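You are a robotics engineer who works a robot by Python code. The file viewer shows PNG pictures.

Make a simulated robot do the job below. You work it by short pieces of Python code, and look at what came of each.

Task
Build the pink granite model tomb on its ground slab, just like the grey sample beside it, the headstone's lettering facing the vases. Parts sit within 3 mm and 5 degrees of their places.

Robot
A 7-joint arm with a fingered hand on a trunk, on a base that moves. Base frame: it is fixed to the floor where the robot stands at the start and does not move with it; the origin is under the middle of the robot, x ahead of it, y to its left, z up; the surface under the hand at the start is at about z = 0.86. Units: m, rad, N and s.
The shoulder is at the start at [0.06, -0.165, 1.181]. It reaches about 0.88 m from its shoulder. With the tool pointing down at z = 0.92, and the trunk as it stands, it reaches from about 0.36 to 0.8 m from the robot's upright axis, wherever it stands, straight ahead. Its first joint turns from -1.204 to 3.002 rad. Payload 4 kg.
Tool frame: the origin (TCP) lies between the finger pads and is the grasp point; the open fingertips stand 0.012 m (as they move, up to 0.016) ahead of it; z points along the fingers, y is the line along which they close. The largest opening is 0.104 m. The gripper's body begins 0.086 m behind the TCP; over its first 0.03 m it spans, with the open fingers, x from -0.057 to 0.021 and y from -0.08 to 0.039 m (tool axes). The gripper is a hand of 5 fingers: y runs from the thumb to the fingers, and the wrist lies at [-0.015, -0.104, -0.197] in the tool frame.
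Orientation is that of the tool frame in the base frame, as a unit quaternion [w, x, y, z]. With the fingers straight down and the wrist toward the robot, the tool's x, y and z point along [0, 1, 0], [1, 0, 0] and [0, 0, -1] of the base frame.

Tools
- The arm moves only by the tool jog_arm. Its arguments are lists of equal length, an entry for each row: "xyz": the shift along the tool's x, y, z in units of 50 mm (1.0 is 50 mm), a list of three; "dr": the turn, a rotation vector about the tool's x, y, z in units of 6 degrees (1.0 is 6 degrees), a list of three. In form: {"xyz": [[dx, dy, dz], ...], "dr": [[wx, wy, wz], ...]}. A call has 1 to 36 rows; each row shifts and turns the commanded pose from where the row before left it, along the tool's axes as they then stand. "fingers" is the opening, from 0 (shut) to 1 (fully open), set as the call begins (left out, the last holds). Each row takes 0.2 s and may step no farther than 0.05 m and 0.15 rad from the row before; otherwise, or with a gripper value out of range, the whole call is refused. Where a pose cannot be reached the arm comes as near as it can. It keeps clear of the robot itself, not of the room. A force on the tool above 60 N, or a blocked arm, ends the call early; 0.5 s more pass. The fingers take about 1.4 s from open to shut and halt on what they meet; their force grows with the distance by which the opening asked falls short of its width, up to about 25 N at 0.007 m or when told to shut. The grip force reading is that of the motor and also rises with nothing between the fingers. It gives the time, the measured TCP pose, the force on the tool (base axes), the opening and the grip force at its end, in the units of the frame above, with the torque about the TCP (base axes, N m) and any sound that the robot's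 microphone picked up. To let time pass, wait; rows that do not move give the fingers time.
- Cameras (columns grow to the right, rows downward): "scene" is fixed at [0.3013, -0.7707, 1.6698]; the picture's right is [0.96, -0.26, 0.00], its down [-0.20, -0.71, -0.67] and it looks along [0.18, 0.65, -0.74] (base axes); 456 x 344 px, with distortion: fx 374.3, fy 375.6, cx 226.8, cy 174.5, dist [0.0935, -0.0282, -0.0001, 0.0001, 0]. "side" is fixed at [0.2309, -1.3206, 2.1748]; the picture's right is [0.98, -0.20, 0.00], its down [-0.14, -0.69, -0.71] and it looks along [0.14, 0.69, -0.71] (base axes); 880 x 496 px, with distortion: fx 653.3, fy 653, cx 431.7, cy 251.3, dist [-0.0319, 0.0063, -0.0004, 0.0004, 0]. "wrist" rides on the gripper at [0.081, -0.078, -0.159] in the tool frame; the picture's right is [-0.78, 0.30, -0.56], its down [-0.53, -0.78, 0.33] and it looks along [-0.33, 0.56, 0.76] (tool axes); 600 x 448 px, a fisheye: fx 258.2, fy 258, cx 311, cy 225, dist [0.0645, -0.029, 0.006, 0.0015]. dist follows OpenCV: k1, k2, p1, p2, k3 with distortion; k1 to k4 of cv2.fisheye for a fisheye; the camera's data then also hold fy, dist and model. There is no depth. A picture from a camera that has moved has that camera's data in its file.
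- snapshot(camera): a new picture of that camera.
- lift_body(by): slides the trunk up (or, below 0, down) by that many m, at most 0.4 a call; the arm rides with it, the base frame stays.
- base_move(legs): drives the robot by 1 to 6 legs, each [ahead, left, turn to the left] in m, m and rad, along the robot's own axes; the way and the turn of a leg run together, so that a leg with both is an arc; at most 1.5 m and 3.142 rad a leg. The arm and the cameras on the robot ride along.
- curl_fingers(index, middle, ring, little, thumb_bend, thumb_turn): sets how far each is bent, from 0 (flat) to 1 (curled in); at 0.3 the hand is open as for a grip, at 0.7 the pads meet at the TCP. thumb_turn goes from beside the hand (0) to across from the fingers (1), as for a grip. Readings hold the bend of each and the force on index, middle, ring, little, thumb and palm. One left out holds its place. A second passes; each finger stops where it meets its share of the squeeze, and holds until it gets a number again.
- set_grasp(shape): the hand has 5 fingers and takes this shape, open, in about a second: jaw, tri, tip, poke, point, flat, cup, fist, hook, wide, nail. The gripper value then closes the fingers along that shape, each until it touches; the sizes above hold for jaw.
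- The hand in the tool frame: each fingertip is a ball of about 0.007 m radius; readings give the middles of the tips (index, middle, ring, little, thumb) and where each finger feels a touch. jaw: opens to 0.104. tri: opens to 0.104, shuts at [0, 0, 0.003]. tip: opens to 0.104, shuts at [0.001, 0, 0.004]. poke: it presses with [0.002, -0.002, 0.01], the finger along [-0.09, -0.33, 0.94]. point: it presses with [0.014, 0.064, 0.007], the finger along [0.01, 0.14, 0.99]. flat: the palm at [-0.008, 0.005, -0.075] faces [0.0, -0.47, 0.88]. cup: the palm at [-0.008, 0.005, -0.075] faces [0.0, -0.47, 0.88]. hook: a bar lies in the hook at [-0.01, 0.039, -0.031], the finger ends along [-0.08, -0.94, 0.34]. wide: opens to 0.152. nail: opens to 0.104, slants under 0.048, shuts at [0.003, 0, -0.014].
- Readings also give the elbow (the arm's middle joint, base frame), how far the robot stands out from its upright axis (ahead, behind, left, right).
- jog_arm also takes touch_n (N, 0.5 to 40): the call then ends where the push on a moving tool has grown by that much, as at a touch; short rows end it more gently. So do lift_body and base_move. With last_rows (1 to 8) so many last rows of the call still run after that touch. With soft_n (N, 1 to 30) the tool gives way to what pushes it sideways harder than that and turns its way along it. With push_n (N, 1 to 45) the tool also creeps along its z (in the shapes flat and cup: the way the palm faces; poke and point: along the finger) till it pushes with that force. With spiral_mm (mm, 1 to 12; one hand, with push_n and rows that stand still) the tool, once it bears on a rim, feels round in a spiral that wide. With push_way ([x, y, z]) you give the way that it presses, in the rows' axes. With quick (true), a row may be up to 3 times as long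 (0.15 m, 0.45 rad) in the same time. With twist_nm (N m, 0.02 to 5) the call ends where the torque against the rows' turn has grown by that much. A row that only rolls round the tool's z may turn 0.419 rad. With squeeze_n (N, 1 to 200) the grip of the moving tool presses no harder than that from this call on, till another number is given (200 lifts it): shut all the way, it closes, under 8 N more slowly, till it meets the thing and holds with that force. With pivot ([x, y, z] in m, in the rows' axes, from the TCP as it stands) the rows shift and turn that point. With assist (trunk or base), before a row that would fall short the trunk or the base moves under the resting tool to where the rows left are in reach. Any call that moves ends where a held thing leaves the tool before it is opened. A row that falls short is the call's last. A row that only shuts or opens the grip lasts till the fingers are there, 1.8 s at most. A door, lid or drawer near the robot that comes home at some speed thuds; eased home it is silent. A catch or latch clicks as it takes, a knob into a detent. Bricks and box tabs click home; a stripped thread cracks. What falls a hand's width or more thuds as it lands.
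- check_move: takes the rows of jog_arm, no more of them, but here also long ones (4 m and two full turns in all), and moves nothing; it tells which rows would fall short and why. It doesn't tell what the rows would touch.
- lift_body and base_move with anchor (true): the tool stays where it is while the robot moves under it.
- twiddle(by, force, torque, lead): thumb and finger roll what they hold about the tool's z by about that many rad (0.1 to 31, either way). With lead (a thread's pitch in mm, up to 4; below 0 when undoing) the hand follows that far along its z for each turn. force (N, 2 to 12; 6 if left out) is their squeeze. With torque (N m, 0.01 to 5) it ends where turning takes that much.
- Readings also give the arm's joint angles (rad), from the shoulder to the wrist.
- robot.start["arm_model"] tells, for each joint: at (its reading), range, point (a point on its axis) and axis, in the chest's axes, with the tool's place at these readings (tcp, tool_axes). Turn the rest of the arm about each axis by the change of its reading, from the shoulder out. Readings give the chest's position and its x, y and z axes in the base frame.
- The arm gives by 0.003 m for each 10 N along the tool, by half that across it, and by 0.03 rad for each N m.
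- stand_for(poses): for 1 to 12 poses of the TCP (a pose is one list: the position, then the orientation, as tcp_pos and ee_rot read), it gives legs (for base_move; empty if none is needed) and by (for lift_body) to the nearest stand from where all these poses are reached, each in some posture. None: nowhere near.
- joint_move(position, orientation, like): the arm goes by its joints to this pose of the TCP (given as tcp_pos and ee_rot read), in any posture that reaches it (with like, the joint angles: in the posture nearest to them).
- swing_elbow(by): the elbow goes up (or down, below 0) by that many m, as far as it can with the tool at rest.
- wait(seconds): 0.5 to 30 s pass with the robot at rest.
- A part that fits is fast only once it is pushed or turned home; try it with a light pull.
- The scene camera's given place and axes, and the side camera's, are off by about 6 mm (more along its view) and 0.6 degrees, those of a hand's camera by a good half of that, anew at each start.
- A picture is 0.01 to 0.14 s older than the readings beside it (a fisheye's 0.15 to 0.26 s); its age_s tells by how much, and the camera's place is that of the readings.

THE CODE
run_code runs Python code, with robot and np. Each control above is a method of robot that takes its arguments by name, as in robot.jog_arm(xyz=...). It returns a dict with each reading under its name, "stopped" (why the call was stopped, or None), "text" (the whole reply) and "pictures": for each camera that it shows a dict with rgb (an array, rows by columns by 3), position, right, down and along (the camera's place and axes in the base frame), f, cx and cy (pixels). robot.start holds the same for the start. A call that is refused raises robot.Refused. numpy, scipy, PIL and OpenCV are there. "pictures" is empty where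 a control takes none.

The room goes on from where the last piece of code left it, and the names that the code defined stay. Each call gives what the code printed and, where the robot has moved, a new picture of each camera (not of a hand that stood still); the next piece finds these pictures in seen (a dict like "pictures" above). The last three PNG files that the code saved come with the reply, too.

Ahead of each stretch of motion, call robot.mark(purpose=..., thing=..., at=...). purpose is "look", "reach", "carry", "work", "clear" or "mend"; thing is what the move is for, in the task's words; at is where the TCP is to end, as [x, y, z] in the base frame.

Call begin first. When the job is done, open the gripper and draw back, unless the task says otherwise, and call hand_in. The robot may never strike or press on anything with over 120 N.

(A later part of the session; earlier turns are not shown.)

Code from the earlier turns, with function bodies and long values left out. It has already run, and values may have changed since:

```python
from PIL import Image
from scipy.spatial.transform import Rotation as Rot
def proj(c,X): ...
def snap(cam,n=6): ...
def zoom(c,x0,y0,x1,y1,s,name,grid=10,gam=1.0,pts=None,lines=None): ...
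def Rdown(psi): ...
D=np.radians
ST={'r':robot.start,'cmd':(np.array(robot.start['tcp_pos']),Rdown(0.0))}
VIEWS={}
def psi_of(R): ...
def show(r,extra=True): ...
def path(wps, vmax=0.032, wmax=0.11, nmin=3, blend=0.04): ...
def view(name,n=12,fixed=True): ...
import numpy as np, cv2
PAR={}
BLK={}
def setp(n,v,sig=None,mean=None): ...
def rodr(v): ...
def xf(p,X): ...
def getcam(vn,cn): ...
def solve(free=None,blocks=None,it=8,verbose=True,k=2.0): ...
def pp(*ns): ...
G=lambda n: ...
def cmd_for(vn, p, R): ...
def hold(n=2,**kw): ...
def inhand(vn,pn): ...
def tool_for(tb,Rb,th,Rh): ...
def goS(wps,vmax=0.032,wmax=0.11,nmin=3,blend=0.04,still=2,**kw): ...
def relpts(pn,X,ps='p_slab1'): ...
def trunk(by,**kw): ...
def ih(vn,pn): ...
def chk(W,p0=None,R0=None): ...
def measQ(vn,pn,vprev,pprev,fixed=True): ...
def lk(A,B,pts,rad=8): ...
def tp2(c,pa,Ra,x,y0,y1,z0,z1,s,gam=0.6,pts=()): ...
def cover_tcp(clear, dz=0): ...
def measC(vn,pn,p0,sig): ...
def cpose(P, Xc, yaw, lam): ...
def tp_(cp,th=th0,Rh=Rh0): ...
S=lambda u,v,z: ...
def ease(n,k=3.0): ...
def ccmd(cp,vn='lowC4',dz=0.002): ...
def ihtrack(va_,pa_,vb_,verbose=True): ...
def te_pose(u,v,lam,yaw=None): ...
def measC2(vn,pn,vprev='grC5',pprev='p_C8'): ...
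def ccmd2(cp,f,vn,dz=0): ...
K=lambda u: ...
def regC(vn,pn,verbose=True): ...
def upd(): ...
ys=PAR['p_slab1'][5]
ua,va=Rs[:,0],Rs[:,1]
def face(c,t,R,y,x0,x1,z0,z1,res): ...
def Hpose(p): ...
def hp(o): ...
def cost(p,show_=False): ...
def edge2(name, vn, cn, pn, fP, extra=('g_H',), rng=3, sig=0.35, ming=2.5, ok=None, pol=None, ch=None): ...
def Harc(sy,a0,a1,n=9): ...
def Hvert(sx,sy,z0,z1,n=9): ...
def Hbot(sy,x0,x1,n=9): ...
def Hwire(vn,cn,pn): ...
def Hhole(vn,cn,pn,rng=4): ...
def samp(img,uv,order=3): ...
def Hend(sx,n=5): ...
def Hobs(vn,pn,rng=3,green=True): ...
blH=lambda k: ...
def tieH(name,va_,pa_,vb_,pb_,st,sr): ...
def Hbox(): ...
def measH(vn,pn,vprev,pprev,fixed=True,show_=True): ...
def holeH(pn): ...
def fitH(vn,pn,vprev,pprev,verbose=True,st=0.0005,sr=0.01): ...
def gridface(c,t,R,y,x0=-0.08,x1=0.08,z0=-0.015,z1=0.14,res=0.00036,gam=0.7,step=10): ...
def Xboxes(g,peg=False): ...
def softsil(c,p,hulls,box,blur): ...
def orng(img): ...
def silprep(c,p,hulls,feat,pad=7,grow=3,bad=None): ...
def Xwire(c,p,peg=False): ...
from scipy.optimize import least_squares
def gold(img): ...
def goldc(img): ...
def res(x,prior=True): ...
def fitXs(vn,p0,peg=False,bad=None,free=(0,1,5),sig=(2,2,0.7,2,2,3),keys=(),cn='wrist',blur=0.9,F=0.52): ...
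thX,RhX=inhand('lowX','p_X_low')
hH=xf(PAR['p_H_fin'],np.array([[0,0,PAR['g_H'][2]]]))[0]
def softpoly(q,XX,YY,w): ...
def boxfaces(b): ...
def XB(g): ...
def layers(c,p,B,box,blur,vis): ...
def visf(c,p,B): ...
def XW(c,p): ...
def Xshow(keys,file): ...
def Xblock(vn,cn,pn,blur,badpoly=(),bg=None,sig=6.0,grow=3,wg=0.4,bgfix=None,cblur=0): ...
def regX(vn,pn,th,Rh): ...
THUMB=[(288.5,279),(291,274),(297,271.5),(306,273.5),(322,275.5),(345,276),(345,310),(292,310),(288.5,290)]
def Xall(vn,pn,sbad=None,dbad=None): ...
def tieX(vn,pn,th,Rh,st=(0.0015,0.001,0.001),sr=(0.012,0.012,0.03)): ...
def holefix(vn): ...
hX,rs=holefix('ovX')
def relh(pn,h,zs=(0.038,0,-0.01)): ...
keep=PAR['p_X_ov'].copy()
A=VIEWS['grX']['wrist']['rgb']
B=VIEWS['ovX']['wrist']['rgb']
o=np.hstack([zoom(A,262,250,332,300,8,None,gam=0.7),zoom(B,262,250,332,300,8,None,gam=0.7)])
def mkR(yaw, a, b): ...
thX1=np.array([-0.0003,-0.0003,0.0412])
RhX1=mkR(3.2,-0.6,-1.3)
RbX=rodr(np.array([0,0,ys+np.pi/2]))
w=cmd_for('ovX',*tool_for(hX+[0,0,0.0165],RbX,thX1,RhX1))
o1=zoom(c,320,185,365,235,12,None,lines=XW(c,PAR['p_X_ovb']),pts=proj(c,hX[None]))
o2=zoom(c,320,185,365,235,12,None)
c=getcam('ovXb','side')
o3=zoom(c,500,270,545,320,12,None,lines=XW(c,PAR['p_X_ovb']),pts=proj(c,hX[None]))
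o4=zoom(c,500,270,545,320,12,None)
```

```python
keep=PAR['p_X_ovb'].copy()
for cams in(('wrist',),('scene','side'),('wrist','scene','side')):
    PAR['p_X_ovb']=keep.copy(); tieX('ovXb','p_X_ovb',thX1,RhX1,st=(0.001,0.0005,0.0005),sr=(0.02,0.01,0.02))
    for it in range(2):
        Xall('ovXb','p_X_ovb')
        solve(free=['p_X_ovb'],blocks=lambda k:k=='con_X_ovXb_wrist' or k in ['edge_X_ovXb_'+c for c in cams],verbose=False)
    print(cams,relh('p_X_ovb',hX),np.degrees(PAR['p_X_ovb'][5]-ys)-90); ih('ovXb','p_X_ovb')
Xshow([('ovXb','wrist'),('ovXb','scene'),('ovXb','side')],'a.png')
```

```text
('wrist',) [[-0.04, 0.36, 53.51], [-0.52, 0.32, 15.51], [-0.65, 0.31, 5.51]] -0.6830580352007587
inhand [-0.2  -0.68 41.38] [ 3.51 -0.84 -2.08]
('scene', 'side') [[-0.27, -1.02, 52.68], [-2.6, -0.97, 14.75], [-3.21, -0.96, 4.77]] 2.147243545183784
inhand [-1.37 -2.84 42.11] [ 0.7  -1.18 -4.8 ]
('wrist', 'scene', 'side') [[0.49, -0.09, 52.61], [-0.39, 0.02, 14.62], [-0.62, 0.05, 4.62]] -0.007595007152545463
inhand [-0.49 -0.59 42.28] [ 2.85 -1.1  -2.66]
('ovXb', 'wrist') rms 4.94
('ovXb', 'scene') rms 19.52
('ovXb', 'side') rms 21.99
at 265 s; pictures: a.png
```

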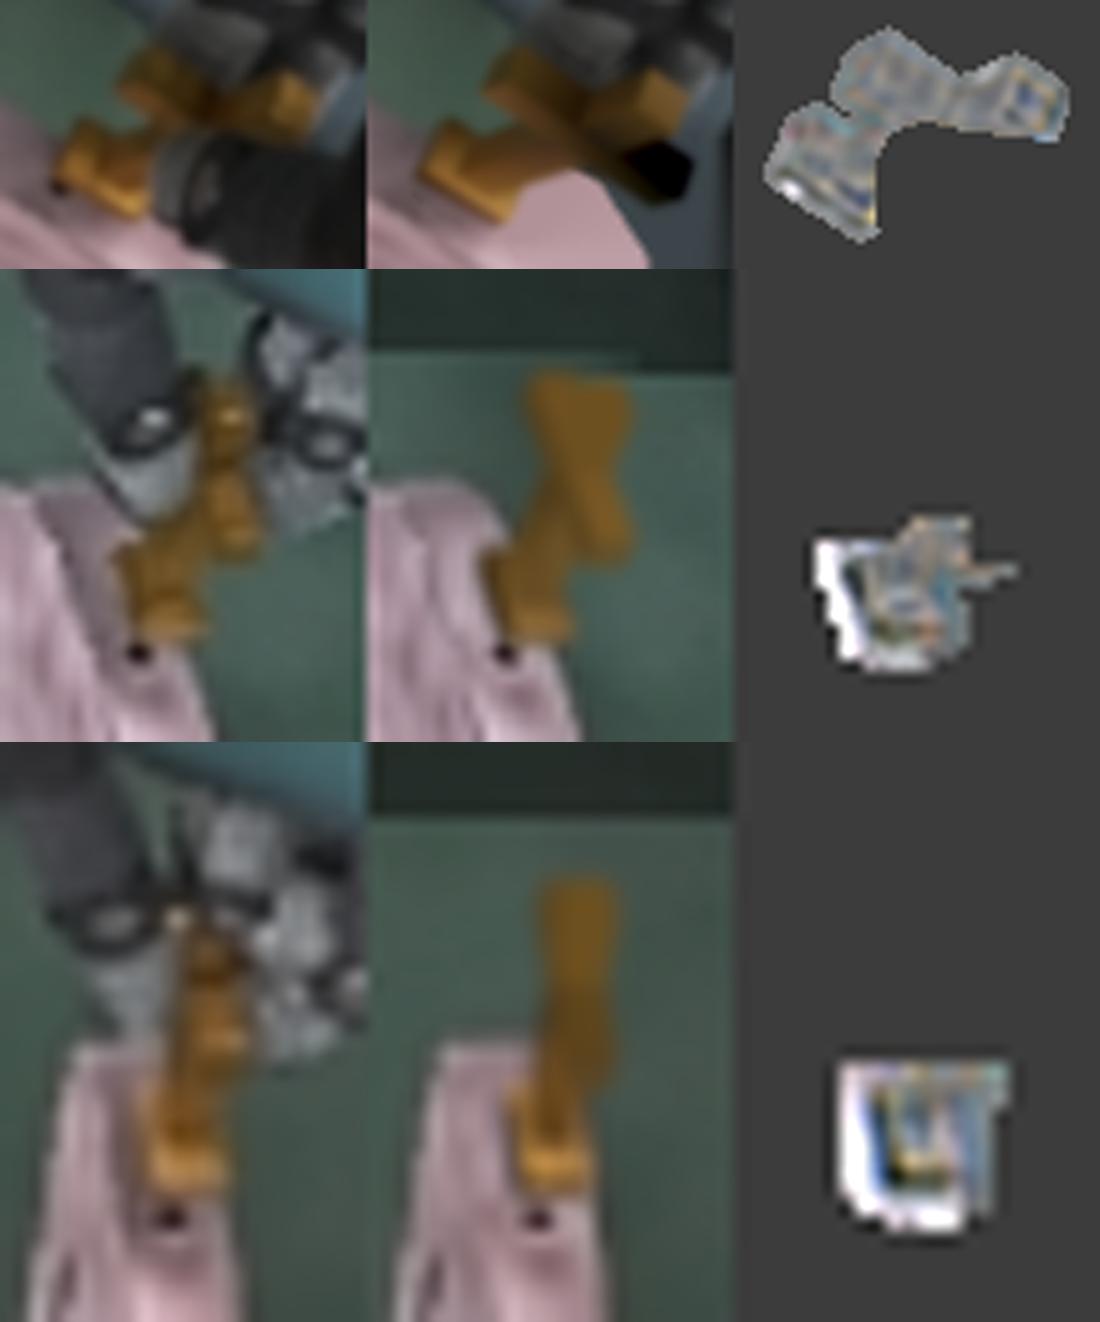

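```python
z_before=ST['r']['tcp_pos'][2]
r=trunk(-0.018,touch_n=3)
print('went',(z_before-r['tcp_pos'][2])*1000)
r=robot.wait(seconds=0.5); ST['r']=r; show(r)
view('dnX')
regX('dnX','p_X_dn',thX1,RhX1); print('predicted',relh('p_X_dn',hX))
def XQ(vn,pn,file):
    c=getcam(vn,'scene'); o1=zoom(c,320,185,365,235,12,None,lines=XW(c,PAR[pn]),pts=proj(c,hX[None])); o2=zoom(c,320,185,365,235,12,None)
    c=getcam(vn,'side'); o3=zoom(c,500,270,545,320,12,None,lines=XW(c,PAR[pn]),pts=proj(c,hX[None])); o4=zoom(c,500,270,545,320,12,None)
    Image.fromarray(np.vstack([np.hstack([o1,o2]),np.hstack([o3,o4])])).save(file)
c=getcam('dnX','wrist'); zoom(c,240,240,340,320,11,'a.png',gam=0.8,pts=proj(c,hX[None])); XQ('dnX','p_X_dn','b.png')
```

```text
t 267.4 stopped the force on the tool changed by as much as was asked; the commanded pose is now the measured one tcp [0.637, -0.3965, 1.0719] psi -7.69 zaxis [ 0.0201 -0.0169 -0.9997] | err mm [-0.5  1.8 -0.6] deg [-0.41 -0.14 -0.16]
  F [-0.5, -0.9, 1.5] T [-0.01, -0.05, 0.0] w 0.0012 gf 14.9 ff [6.6, 9.0, 0.0, 0.1, 16.0, 0.1]
   fingertips: [[0.009, 0.0082, 0.004], [-0.0075, 0.0073, 0.0048], [-0.0261, -0.0054, -0.0666], [-0.0373, -0.0058, -0.0704], [0.0014, -0.0098, 0.0018]]
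   touch: [[0.0095, 0.0041, 0.0043], [-0.0068, 0.0024, 0.0045], -, -, [0.0004, -0.0052, 0.0038]]
   joint angles: [1.424, 1.152, -1.36, 1.471, 1.173, -1.051, 0.518]
   elbow: [0.216, -0.4702, 1.2507]
   chest position: [0.0033, -0.005, 1.2674]
   stopped: the force on the tool changed by as much as was asked; the commanded pose is now the measured one
went 16.899999999999913
t 268.0 stopped None tcp [0.637, -0.3965, 1.0719] psi -7.86 zaxis [ 0.0201 -0.017  -0.9997] | err mm [-0.5  1.8 -0.6] deg [-0.41 -0.14 -0.32]
  F [-0.1, -0.2, 0.9] T [0.0, -0.03, 0.04] w 0.0012 gf 15.2 ff [6.6, 9.0, 0.0, 0.1, 16.0, 0.1]
   mean force: [0.18, 0.34, 0.28]
   fingertips: [[0.009, 0.0082, 0.004], [-0.0075, 0.0073, 0.0048], [-0.0261, -0.0054, -0.0666], [-0.0373, -0.0058, -0.0704], [0.0014, -0.0098, 0.0018]]
   touch: [[0.0091, 0.0037, 0.0041], [-0.0069, 0.0025, 0.0044], -, -, [0.0, -0.0052, 0.0025]]
   joint angles: [1.426, 1.152, -1.36, 1.471, 1.173, -1.051, 0.518]
   elbow: [0.216, -0.4702, 1.2507]
   chest position: [0.0033, -0.0051, 1.2673]
dnX cam in tool [ 0.0812 -0.0773 -0.1602]
(0, 45, 0) 35
d_dnX mm [-2.52 -0.18 -1.44] deg [-0.041  0.103 -0.122] +- [0.34 0.34 0.31] [0.064 0.055 0.049]
predicted [[0.62, 0.81, 37.91], [0.65, 0.62, -0.09], [0.65, 0.57, -10.09]]
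at 268 s; pictures: scene, wrist, side, a.png, b.png
```

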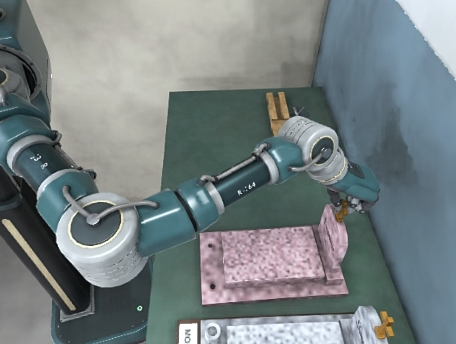

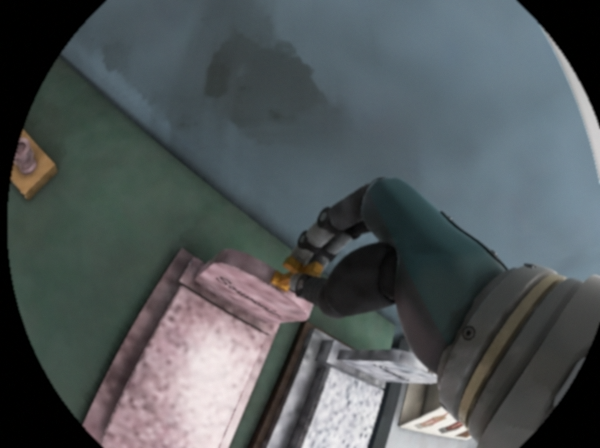

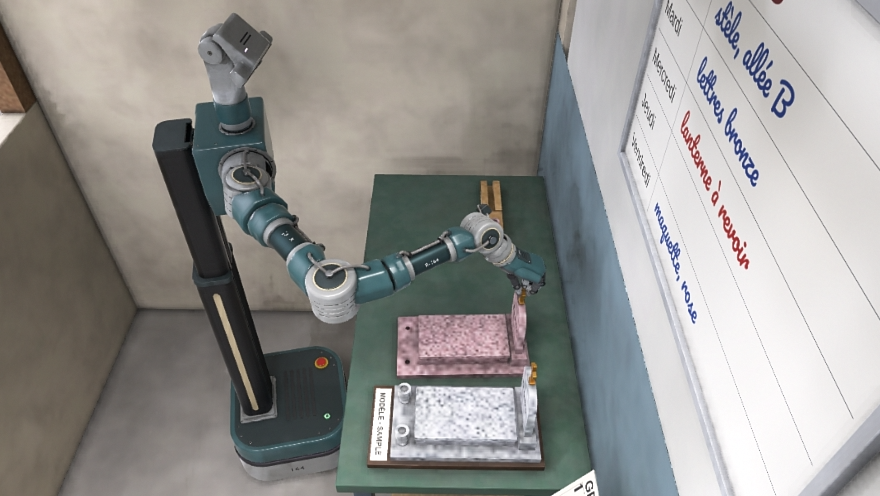

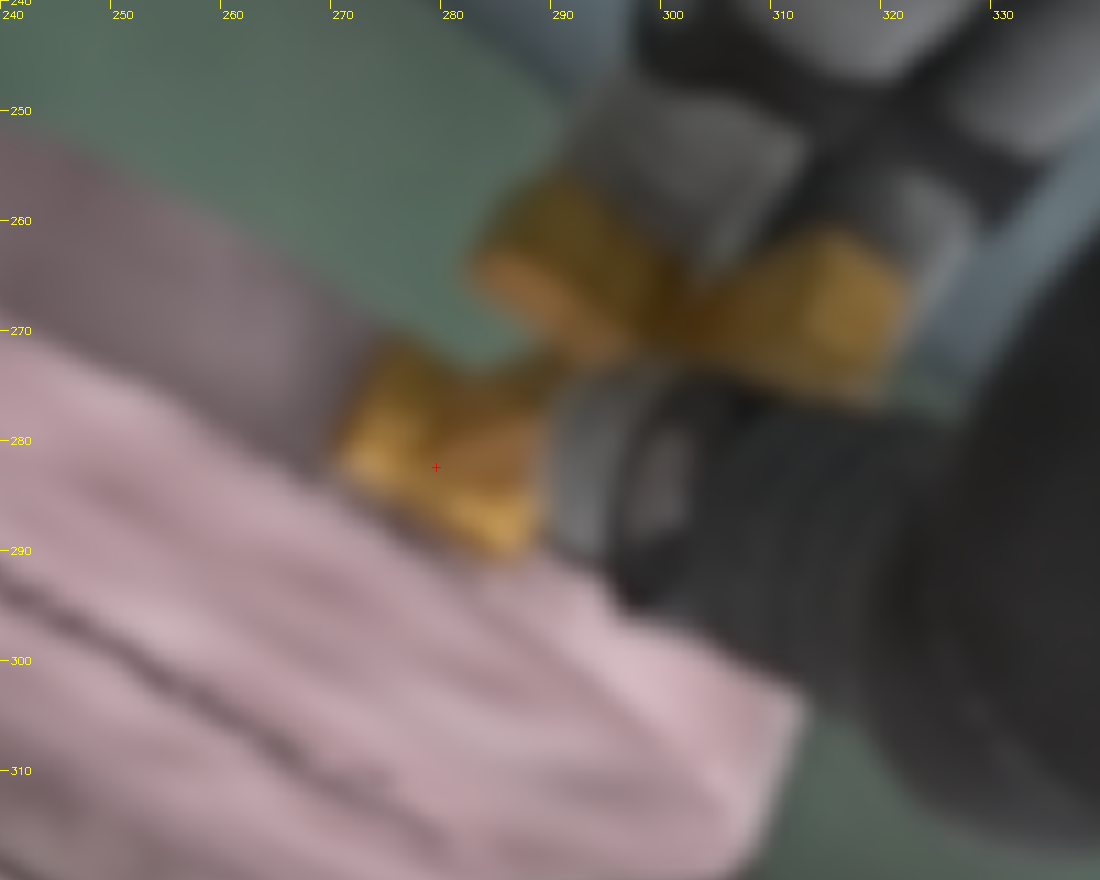

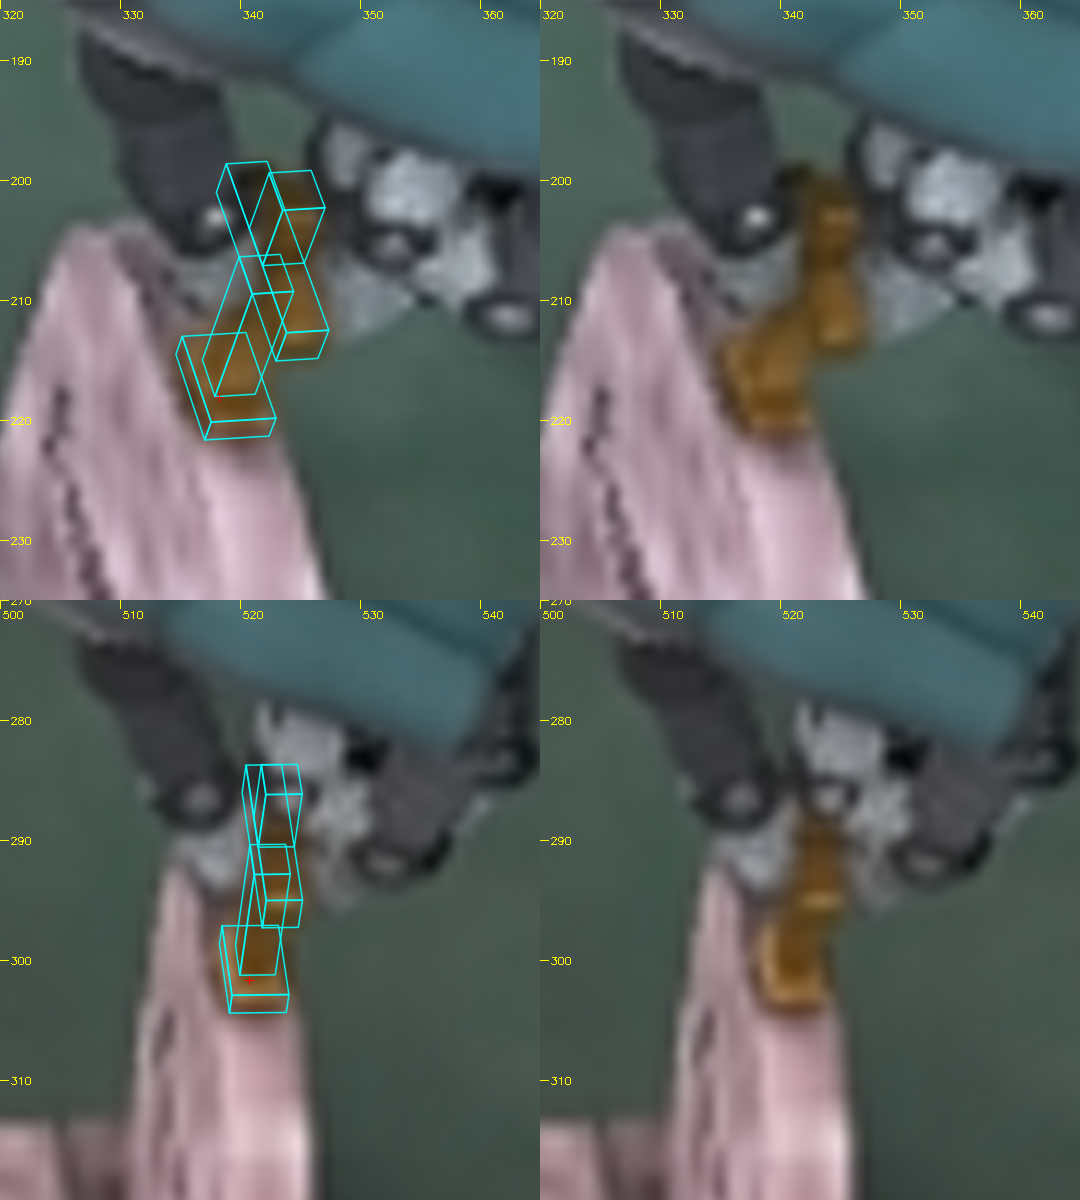

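```python
tieX('dnX','p_X_dn',thX1,RhX1,st=(0.001,0.0007,0.0005),sr=(0.02,0.02,0.03))
for it in range(2):
    Xblock('dnX','wrist','p_X_dn',1.0,badpoly=[THUMB],grow=3)
    solve(free=['p_X_dn'],blocks=lambda k:k in('con_X_dnX_wrist','edge_X_dnX_wrist'),verbose=False)
print(relh('p_X_dn',hX),'yaw',np.degrees(PAR['p_X_dn'][5]-ys)-90); ih('dnX','p_X_dn')
V0=np.array([[0.679,-0.056,0.905],[0.690,-0.003,0.905]])
tiles=[]
for vn in('hovC','lowC','lowC4','grC5','upH','hovH','hovX','lowX','hovQ','ovXb','offC','hovS1'):
    c=getcam(vn,'wrist'); q=proj(c,V0).mean(0); o=zoom(c,q[0]-50,q[1]-50,q[0]+50,q[1]+50,4,None,gam=0.8,grid=20); o=o[:399,:399].copy(); cv2.putText(o,vn,(150,390),0,0.6,(0,255,255),1); tiles.append(o)
Image.fromarray(np.vstack([np.hstack(tiles[i:i+4]) for i in(0,4,8)])).save('a.png')
c=getcam('hovX','side'); o1=zoom(c,385,375,435,455,10,None); o2=zoom(c,470,195,520,275,10,None)
c=getcam('hovX','scene'); o3=zoom(c,262,105,312,185,10,None)
Image.fromarray(np.hstack([o1,o2,o3])).save('b.png')
```

```text
[[0.26, 1.43, 38.79], [-1.48, 2.29, 0.84], [-1.94, 2.51, -9.15]] yaw -1.8903307022661835
inhand [ 1.46 -2.32 40.19] [ 4.79 -2.06 -4.03]
at 268 s; pictures: a.png, b.png
```

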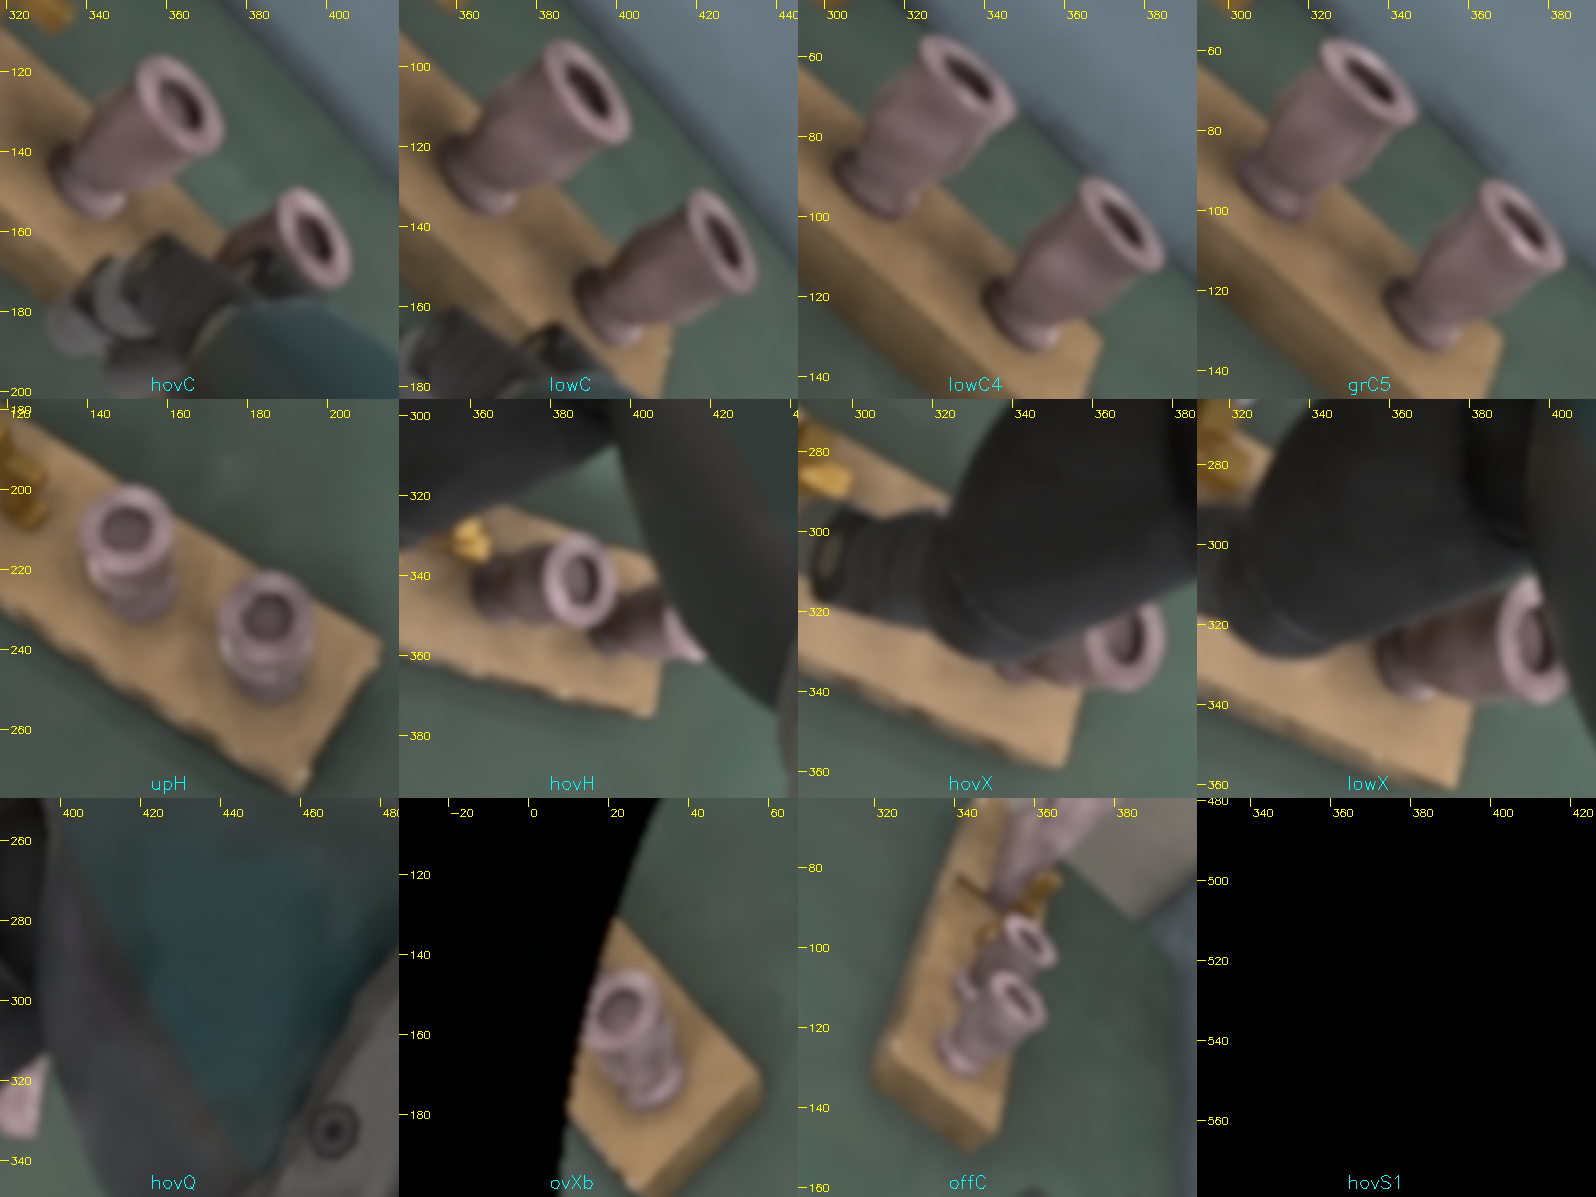

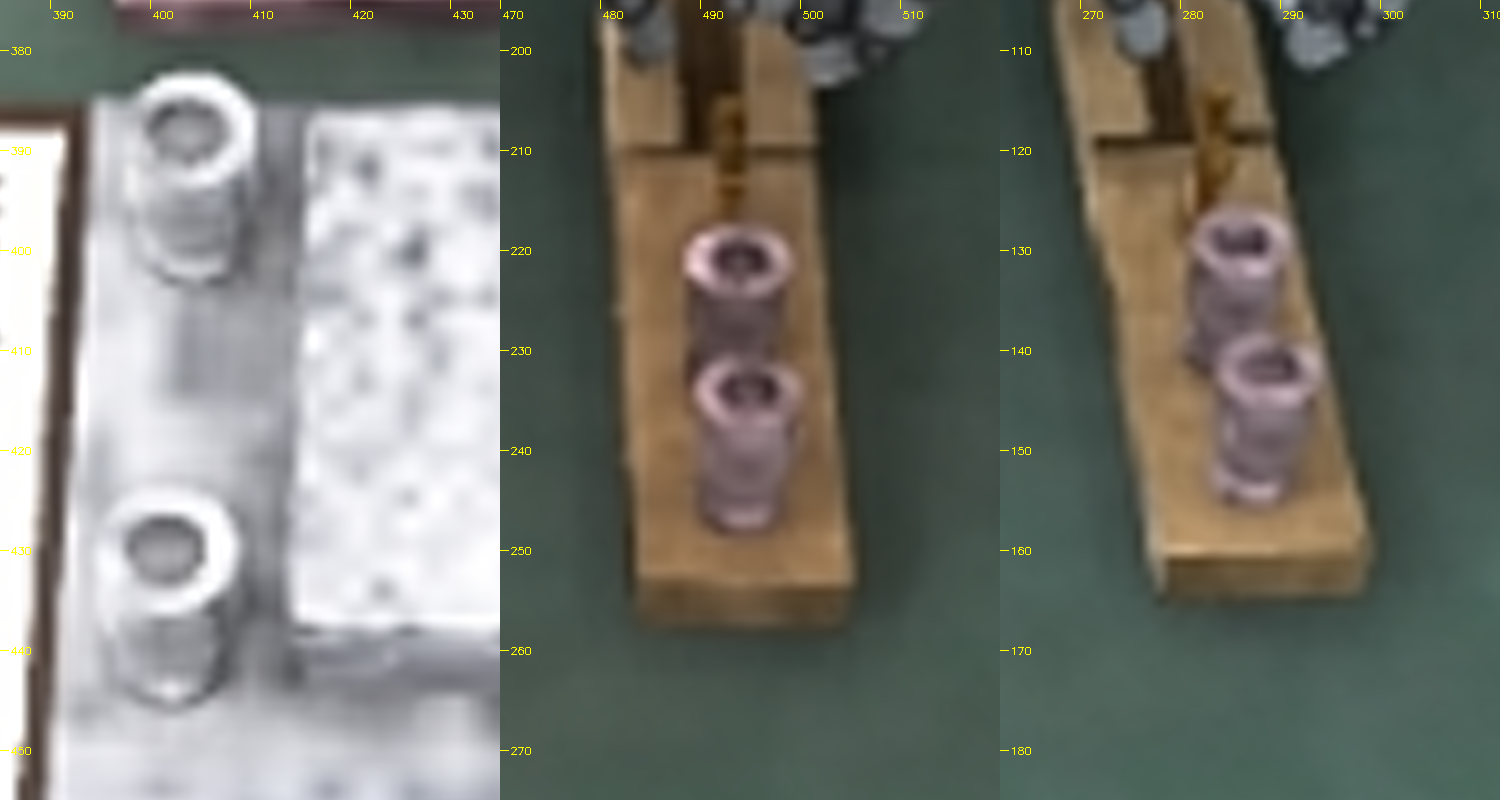

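```python
def circ(r,z,a0=0,a1=360,n=25):
    a=D(np.linspace(a0,a1,n)); return np.c_[r*np.cos(a),r*np.sin(a),np.full(n,z)]
setp('g_V',np.array([0.045,0.014,0.008]),[0.0001,0.002,0.002])
setp('p_VA',np.array([0.679,-0.056,0.8815,0,0,0]),[.01,.01,.005,1e-4,1e-4,1e-4]); setp('p_VB',np.array([0.690,-0.003,0.8815,0,0,0]),[.01,.01,.005,1e-4,1e-4,1e-4])
VV=[('hovC','AB'),('lowC','AB'),('lowC4','AB'),('grC5','AB'),('upH','AB'),('hovH','B')]
def rimobs(vn,cn,pn,rng=2.5,ok=None,tag='',a=(0,360)):
    return (edge2('Vo'+tag+pn[2:],vn,cn,pn,lambda:circ(PAR['g_V'][1],PAR['g_V'][0],*a),extra=('g_V',),rng=rng,ok=ok,pol=POL,sig=0.3),edge2('Vi'+tag+pn[2:],vn,cn,pn,lambda:circ(PAR['g_V'][2],PAR['g_V'][0],*a),extra=('g_V',),rng=rng,ok=ok,pol=-POL,sig=0.3))
# polarity: normal direction for a circle seen from above
c=getcam('upH','wrist'); q=proj(c,xf(PAR['p_VA'],circ(0.014,0.045))); t=np.gradient(q,axis=0); n=np.c_[-t[:,1],t[:,0]]; POL=-int(np.sign(((q-q.mean(0))*n).sum())); print(POL)
for it in range(3):
    for vn,ws in VV:
        for k in ws: rimobs(vn,'wrist','p_V'+k,rng=3 if it==0 else 2)
    solve(free=['p_VA','p_VB','g_V'],blocks=lambda k:k.startswith(('edge_Vo','edge_Vi')),verbose=False)
pp('p_VA');pp('p_VB');pp('g_V')
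for k in BLK:
    if k.startswith(('edge_Vo','edge_Vi')): r_=BLK[k][1]()*0.3; print(k,len(r_),r_.mean().round(2),r_.std().round(2))
PROF=np.array([(11.5,0),(11.5,3),(9,6),(11,12),(13,20),(13,26),(12,34),(12.3,39),(14,43),(14,45)])*1e-3
def VW(c,p,prof=None): return [proj(c,xf(p,circ(r,z))) for r,z in (PROF if prof is None else prof)]
tiles=[]
for vn,k in(('lowC4','B'),('grC5','A'),('lowC','B'),('upH','A')):
    c=getcam(vn,'wrist'); p=PAR['p_V'+k]; q=proj(c,xf(p,np.array([[0,0,0.022]])))[0]
    tiles.append(np.vstack([zoom(c,q[0]-30,q[1]-30,q[0]+30,q[1]+30,7,None,gam=0.7,lines=L)[:419,:419] for L in(None,VW(c,p))]))
Image.fromarray(np.hstack(tiles)).save('a.png')
```

```text
-1
p_VA mm [678.05 -56.18 879.95] deg [ 0. -0.  0.] +- [0.09 0.07 0.12] [0.006 0.006 0.006]
p_VB mm [689.63  -2.43 880.24] deg [ 0. -0. -0.] +- [0.07 0.05 0.11] [0.006 0.006 0.006]
g_V [45.   15.25  7.94] +- [0.1  0.03 0.03]
edge_VoVA_hovC_wrist 25 -0.04 0.43
edge_ViVA_hovC_wrist 25 0.17 0.53
edge_VoVB_hovC_wrist 25 0.08 0.35
edge_ViVB_hovC_wrist 23 0.06 0.44
edge_VoVA_lowC_wrist 25 -0.01 0.31
edge_ViVA_lowC_wrist 25 0.28 0.31
edge_VoVB_lowC_wrist 25 0.01 0.25
edge_ViVB_lowC_wrist 25 0.15 0.26
edge_VoVA_lowC4_wrist 25 -0.1 0.47
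edge_ViVA_lowC4_wrist 25 0.27 0.35
edge_VoVB_lowC4_wrist 25 -0.19 0.47
edge_ViVB_lowC4_wrist 25 0.2 0.4
edge_VoVA_grC5_wrist 25 -0.09 0.37
edge_ViVA_grC5_wrist 25 0.22 0.43
edge_VoVB_grC5_wrist 25 -0.05 0.39
edge_ViVB_grC5_wrist 25 0.25 0.44
edge_VoVA_upH_wrist 17 -0.29 0.53
edge_ViVA_upH_wrist 25 -0.33 0.37
edge_VoVB_upH_wrist 23 0.01 0.8
edge_ViVB_upH_wrist 25 -0.42 0.49
edge_VoVB_hovH_wrist 23 -0.02 0.28
edge_ViVB_hovH_wrist 25 -0.23 0.18
at 268 s; pictures: a.png
```

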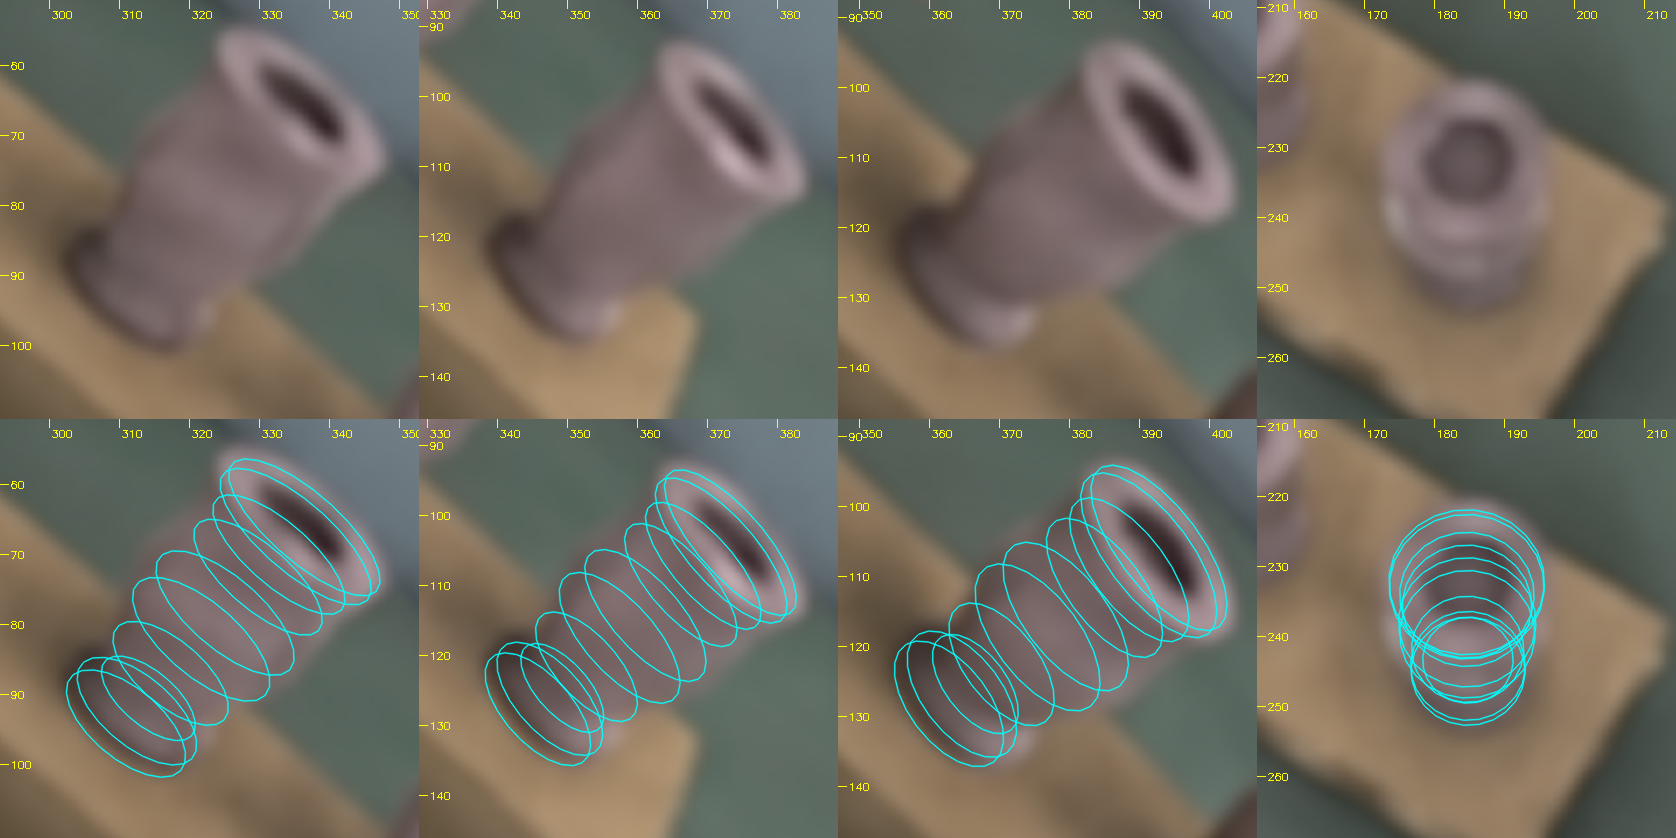

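```python
def pinkf(img):
    f=img.astype(float); return ((f[...,0]+f[...,2])/2-f[...,1])/(f.sum(-1)+20)*10
ZK=np.array([0,3,6,9,13,17,21,25,29,33,37,41,43.5,45])*1e-3
RK=np.array([12.5,12.5,10,11,13,14.5,15,15,14.3,13.5,13.5,14.3,15,15])*1e-3
def Vsil(c,p,rk,box,blur,zk=None):
    zk=ZK if zk is None else zk
    x0,y0,w,h=box; s=6; img=np.zeros((h*s,w*s),np.uint8); Q=[proj(c,xf(p,circ(r,z,0,350,36))) for r,z in zip(rk,zk)]
    for a,b in zip(Q[:-1],Q[1:]):
        q=((np.vstack([a,b])-[x0,y0])*s*64).astype(np.int32); cv2.fillConvexPoly(img,cv2.convexHull(q),255,cv2.LINE_AA,6)
    return cv2.GaussianBlur(img.astype(np.float32)/255,(0,0),blur*s)[::s,::s]
obsV=[]
for vn,k in(('lowC4','B'),('lowC4','A'),('grC5','A'),('grC5','B'),('lowC','B'),('hovC','B')):
    c=getcam(vn,'wrist'); p=PAR['p_V'+k]; q=proj(c,xf(p,np.array([[0,0,0.022]])))[0]; box=(int(q[0])-34,int(q[1])-34,68,68)
    I=pinkf(c['rgb'][box[1]:box[1]+68,box[0]:box[0]+68]); a=Vsil(c,p,RK,box,0.3); m=cv2.dilate((a>0.1).astype(np.uint8),np.ones((7,7)))
    Bg=cv2.inpaint(((I+2)*50).astype(np.float32),m,3,cv2.INPAINT_NS)/50-2; F=np.median(I[a>0.99]); obsV.append((c,p,box,I,Bg,F,m))
def resV(x):
    out=[]
    for i,(c,p,box,I,Bg,F,m) in enumerate(obsV):
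        pp_=p.copy(); pp_[:3]+=x[14+3*i:17+3*i]*1e-3; a=Vsil(c,pp_,x[:14]*1e-3,box,1.0); out.append(((Bg+(F-Bg)*a-I)*m/0.15).ravel())
    return np.r_[np.concatenate(out),np.diff(x[:14],2)[2:]/0.7,(x[:14]-RK*1e3)/2,x[14:]/0.7]
def gn(f,x,h,n=6):
    for it in range(n):
        r0=f(x); J=np.array([(f(x+h*e)-f(x-h*e))/(2*h) for e in np.eye(len(x))]).T; dx=np.linalg.lstsq(J,-r0,rcond=None)[0]; x=x+dx
        if np.abs(dx).max()<0.02: break
    return x,(f(x)**2).sum()/2
x,cost=gn(resV,np.r_[RK*1e3,np.zeros(3*len(obsV))],0.3,4); print(x[:14].round(1),x[14:].round(1),cost)
RK=x[:14]*1e-3; PROF=np.c_[RK,ZK]
tiles=[]
for c,p,box,I,Bg,F,m in obsV[:4]:
    tiles.append(zoom(c,box[0],box[1],box[0]+68,box[1]+68,6,None,gam=0.7,lines=VW(c,p))[:407,:407])
Image.fromarray(np.hstack(tiles)).save('a.png')
print(G('slab')*1000, G('C')*1000, relpts('p_C_fin',np.array([[-G('C')[0],G('C')[1],0],[-G('C')[0],-G('C')[1],0]]))*1000)
print(S(-G('slab')[6],G('slab')[7],0),S(-G('slab')[6],-G('slab')[7],0))
```

```text
[10.5 12.9  9.4 10.1 10.8 11.6 13.  14.8 14.4 13.8 13.4 14.2 15.2 15.5] [ 0.2  0.5  0.4  1.2  0.3  0.2  0.9 -0.4  0.2 -0.2 -0.2  0.6 -0.1 -0.4
  0.1 -0.8 -0.1  0.3] 759.7796346612619
[160.04012915  90.44034154  95.96505185  51.12555603 131.01603231
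  35.15261978 134.99514678  52.05489769] [107.72576506  63.32945594  10.05306515  20.81630225] [[108.90531798 -63.32545312  14.99390092]
 [109.20732235  63.33271071  15.30740737]]
[ 0.38418898 -0.29541157  0.87719056] [ 0.36508056 -0.39775275  0.8771726 ]
at 268 s; pictures: a.png
```

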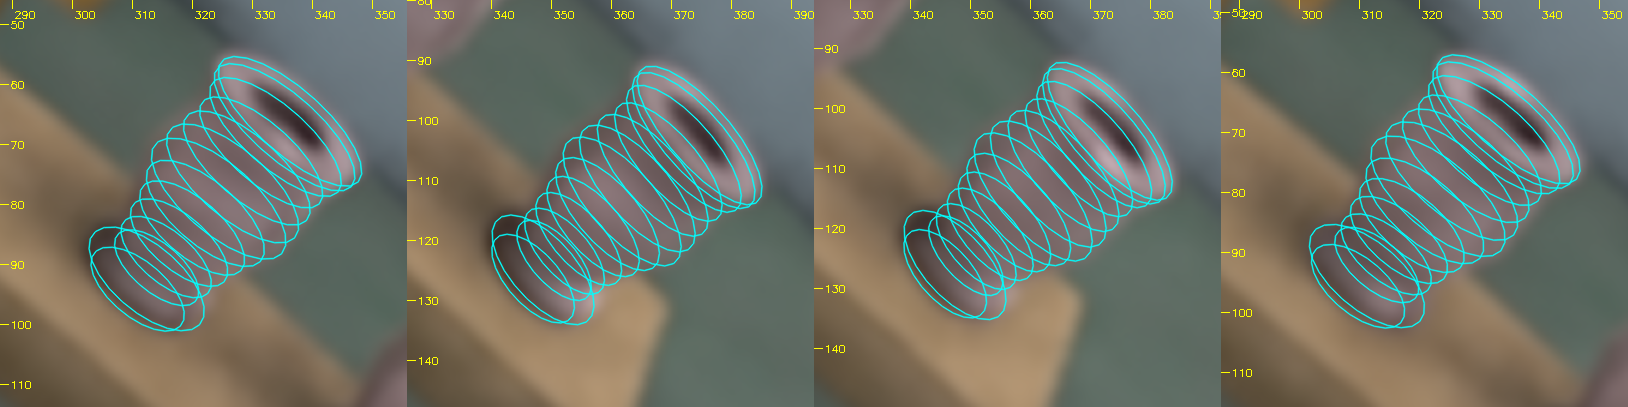

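```python
RK=np.array([12.5,12.5,9.6,10.1,11.2,12.5,14,15,14.5,13.8,13.4,14.2,15,15])*1e-3; PROF=np.c_[RK,ZK]
p0,R0=ST['cmd']
RV=Rdown(D(18)); RP=Rdown(D(70))
gA=PAR['p_VA'][:3]+[0,0,0.0385]; gB=PAR['p_VB'][:3]+[0,0,0.0385]
hV1=S(-G('slab')[6],G('slab')[7],0); hV2=S(-G('slab')[6],-G('slab')[7],0)
W=[(p0+[0,0,0.045],R0),(p0+[0.012,0.07,0.045],Rdown(D(-4))),(gA+[-0.002,-0.012,0.09],RV),(gA+[0,0,0.042],RV)]
P=path(W,vmax=0.034); print(len(P)); print(np.array([np.r_[q[0],psi_of(q[1])] for q in P]).round(3))
W2=[(gA,RV),(gA+[0,0,0.06],RV),(np.array([0.52,-0.22,1.01]),Rdown(D(45))),(hV2+[0,0.03,0.12],RP),(hV2+[0,0,0.038],RP),(hV2+[0,0,0.12],RP),(gB+[0,0,0.06],RV),(gB,RV),(gB+[0,0,0.06],RV),(hV1+[0,0,0.12],RP),(hV1+[0,0,0.038],RP)]
print(chk(P+W2))
print(robot.start['arm_model'])
```

```text
16
[[ 0.637 -0.398  1.083 -7.544]
 [ 0.638 -0.397  1.104 -7.493]
 [ 0.641 -0.379  1.117 -6.584]
 [ 0.646 -0.348  1.117 -4.943]
 [ 0.65  -0.317  1.111 -2.945]
 [ 0.654 -0.288  1.1   -0.561]
 [ 0.657 -0.258  1.088  1.928]
 [ 0.66  -0.229  1.076  4.418]
 [ 0.663 -0.199  1.063  6.908]
 [ 0.666 -0.17   1.051  9.397]
 [ 0.669 -0.14   1.039 11.887]
 [ 0.672 -0.111  1.026 14.376]
 [ 0.675 -0.082  1.013 16.785]
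 [ 0.677 -0.064  0.991 17.958]
 [ 0.678 -0.059  0.971 18.   ]
 [ 0.678 -0.056  0.96  18.   ]]
every row is in reach
{'at': [1.29242, 2.23873, -1.0376, 2.06123, 1.93854, -1.11614, -0.11292], 'range': [[-1.15192, 2.96706], [-0.40143, 2.56563], [-2.56563, 2.56563], [0.03491, 2.51327], [-2.86234, 2.86234], [-2.00713, 2.00713], [-3.00197, 3.00197]], 'point': [[0.0602, -0.0903, 0.0003], [0.0602, -0.1603, 0.0005], [-0.0005, -0.2403, 0.0182], [-0.1264, -0.4376, 0.0656], [-0.0294, -0.4667, 0.0907], [0.1832, -0.4884, 0.1315], [0.2163, -0.4888, 0.0875]], 'axis': [[0.0, -1.0, 0.004], [-0.275, -0.0039, -0.9614], [-0.5955, -0.7844, 0.1735], [-0.1468, 0.3186, 0.9365], [0.9772, -0.1, 0.1872], [-0.0903, -0.9941, -0.0598], [0.6018, -0.0066, -0.7987]], 'slides': [False, False, False, False, False, False, False], 'tcp': [0.2876, -0.4751, -0.0659], 'tool_axes': [[0.0003, 1.0, -0.008], [1.0, -0.0003, -0.0001], [-0.0001, -0.008, -1.0]]}
at 268 s; pictures: scene, wrist, side
```

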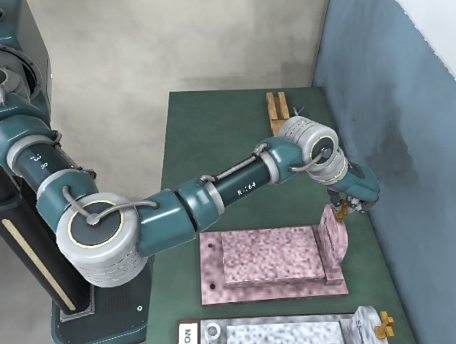

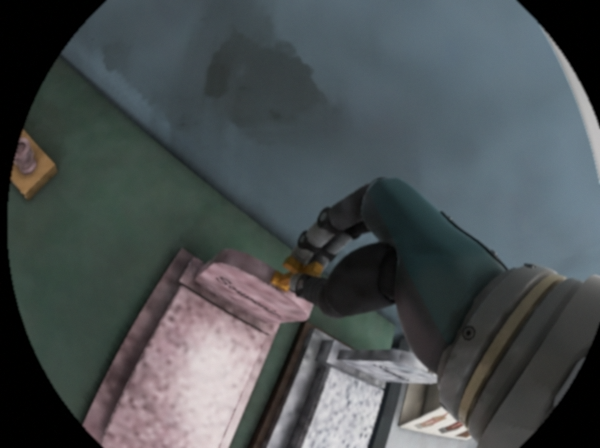

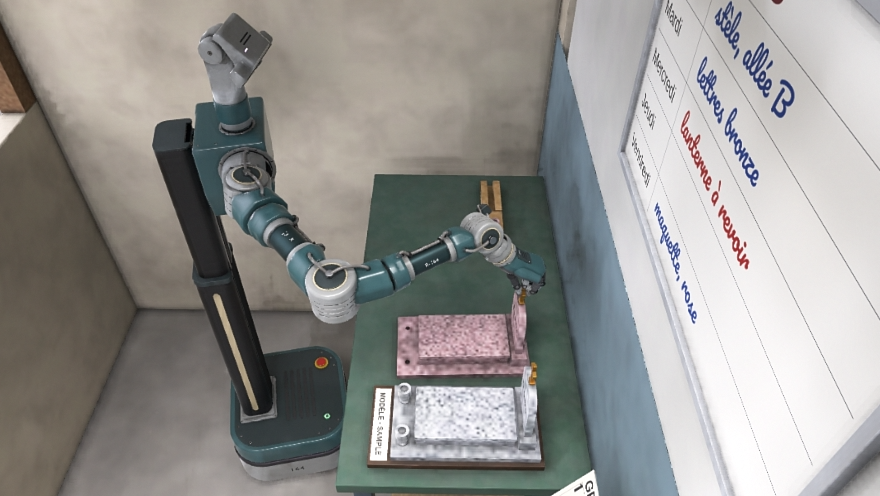

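```python
robot.mark(purpose='clear',thing='cross',at=(p0+[0,0,0.045]).round(4).tolist())
r=hold(3,fingers=0.43,quiet=True); print(r['gripper_width'],r['contact_force'],r['stopped'])
robot.mark(purpose='reach',thing='vase',at=gA.round(4).tolist())
r=goS(W,vmax=0.034,still=5)
view('hovA')
c=getcam('hovA','wrist')
zoom(c,220,210,370,350,7,'a.png',gam=0.7,lines=VW(c,PAR['p_VA'],PROF[[0,1,7,13]]))
c=getcam('hovA','scene'); o2=zoom(c,315,185,365,245,11,None); c=getcam('hovA','side'); o4=zoom(c,495,270,545,330,11,None); Image.fromarray(np.hstack([o2,o4])).save('b.png')
```

```text
0.0445 [0.3, 0.0, -0.6] None
t 274.2 stopped None tcp [0.6796, -0.056, 0.9593] psi 17.41 zaxis [ 0.0061 -0.0119 -0.9999] | err mm [ 1.6  0.2 -1.2] deg [-0.68 -0.35 -0.59]
  F [0.5, -0.6, -0.5] T [0.0, 0.02, 0.03] w 0.0445 gf 0.1 ff [0.0, 0.0, 0.0, 0.1, 0.1, 0.0]
   mean force: [-0.02, -0.18, -0.17]
   fingertips: [[0.0092, 0.029, 0.0036], [-0.0089, 0.0295, 0.0035], [-0.0254, -0.0067, -0.0551], [-0.0373, -0.0084, -0.0628], [0.0003, -0.0309, 0.0034]]
   joint angles: [1.286, 0.532, -1.452, 1.374, 0.939, -0.96, 0.665]
   elbow: [0.3513, -0.319, 1.1857]
   joints allow a turn about the tool's z of: [1.92, -1.396]
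   chest position: [0.0038, -0.0036, 1.2698]
hovA cam in tool [ 0.0814 -0.0789 -0.1589]
at 274 s; pictures: scene, wrist, side, a.png, b.png
```

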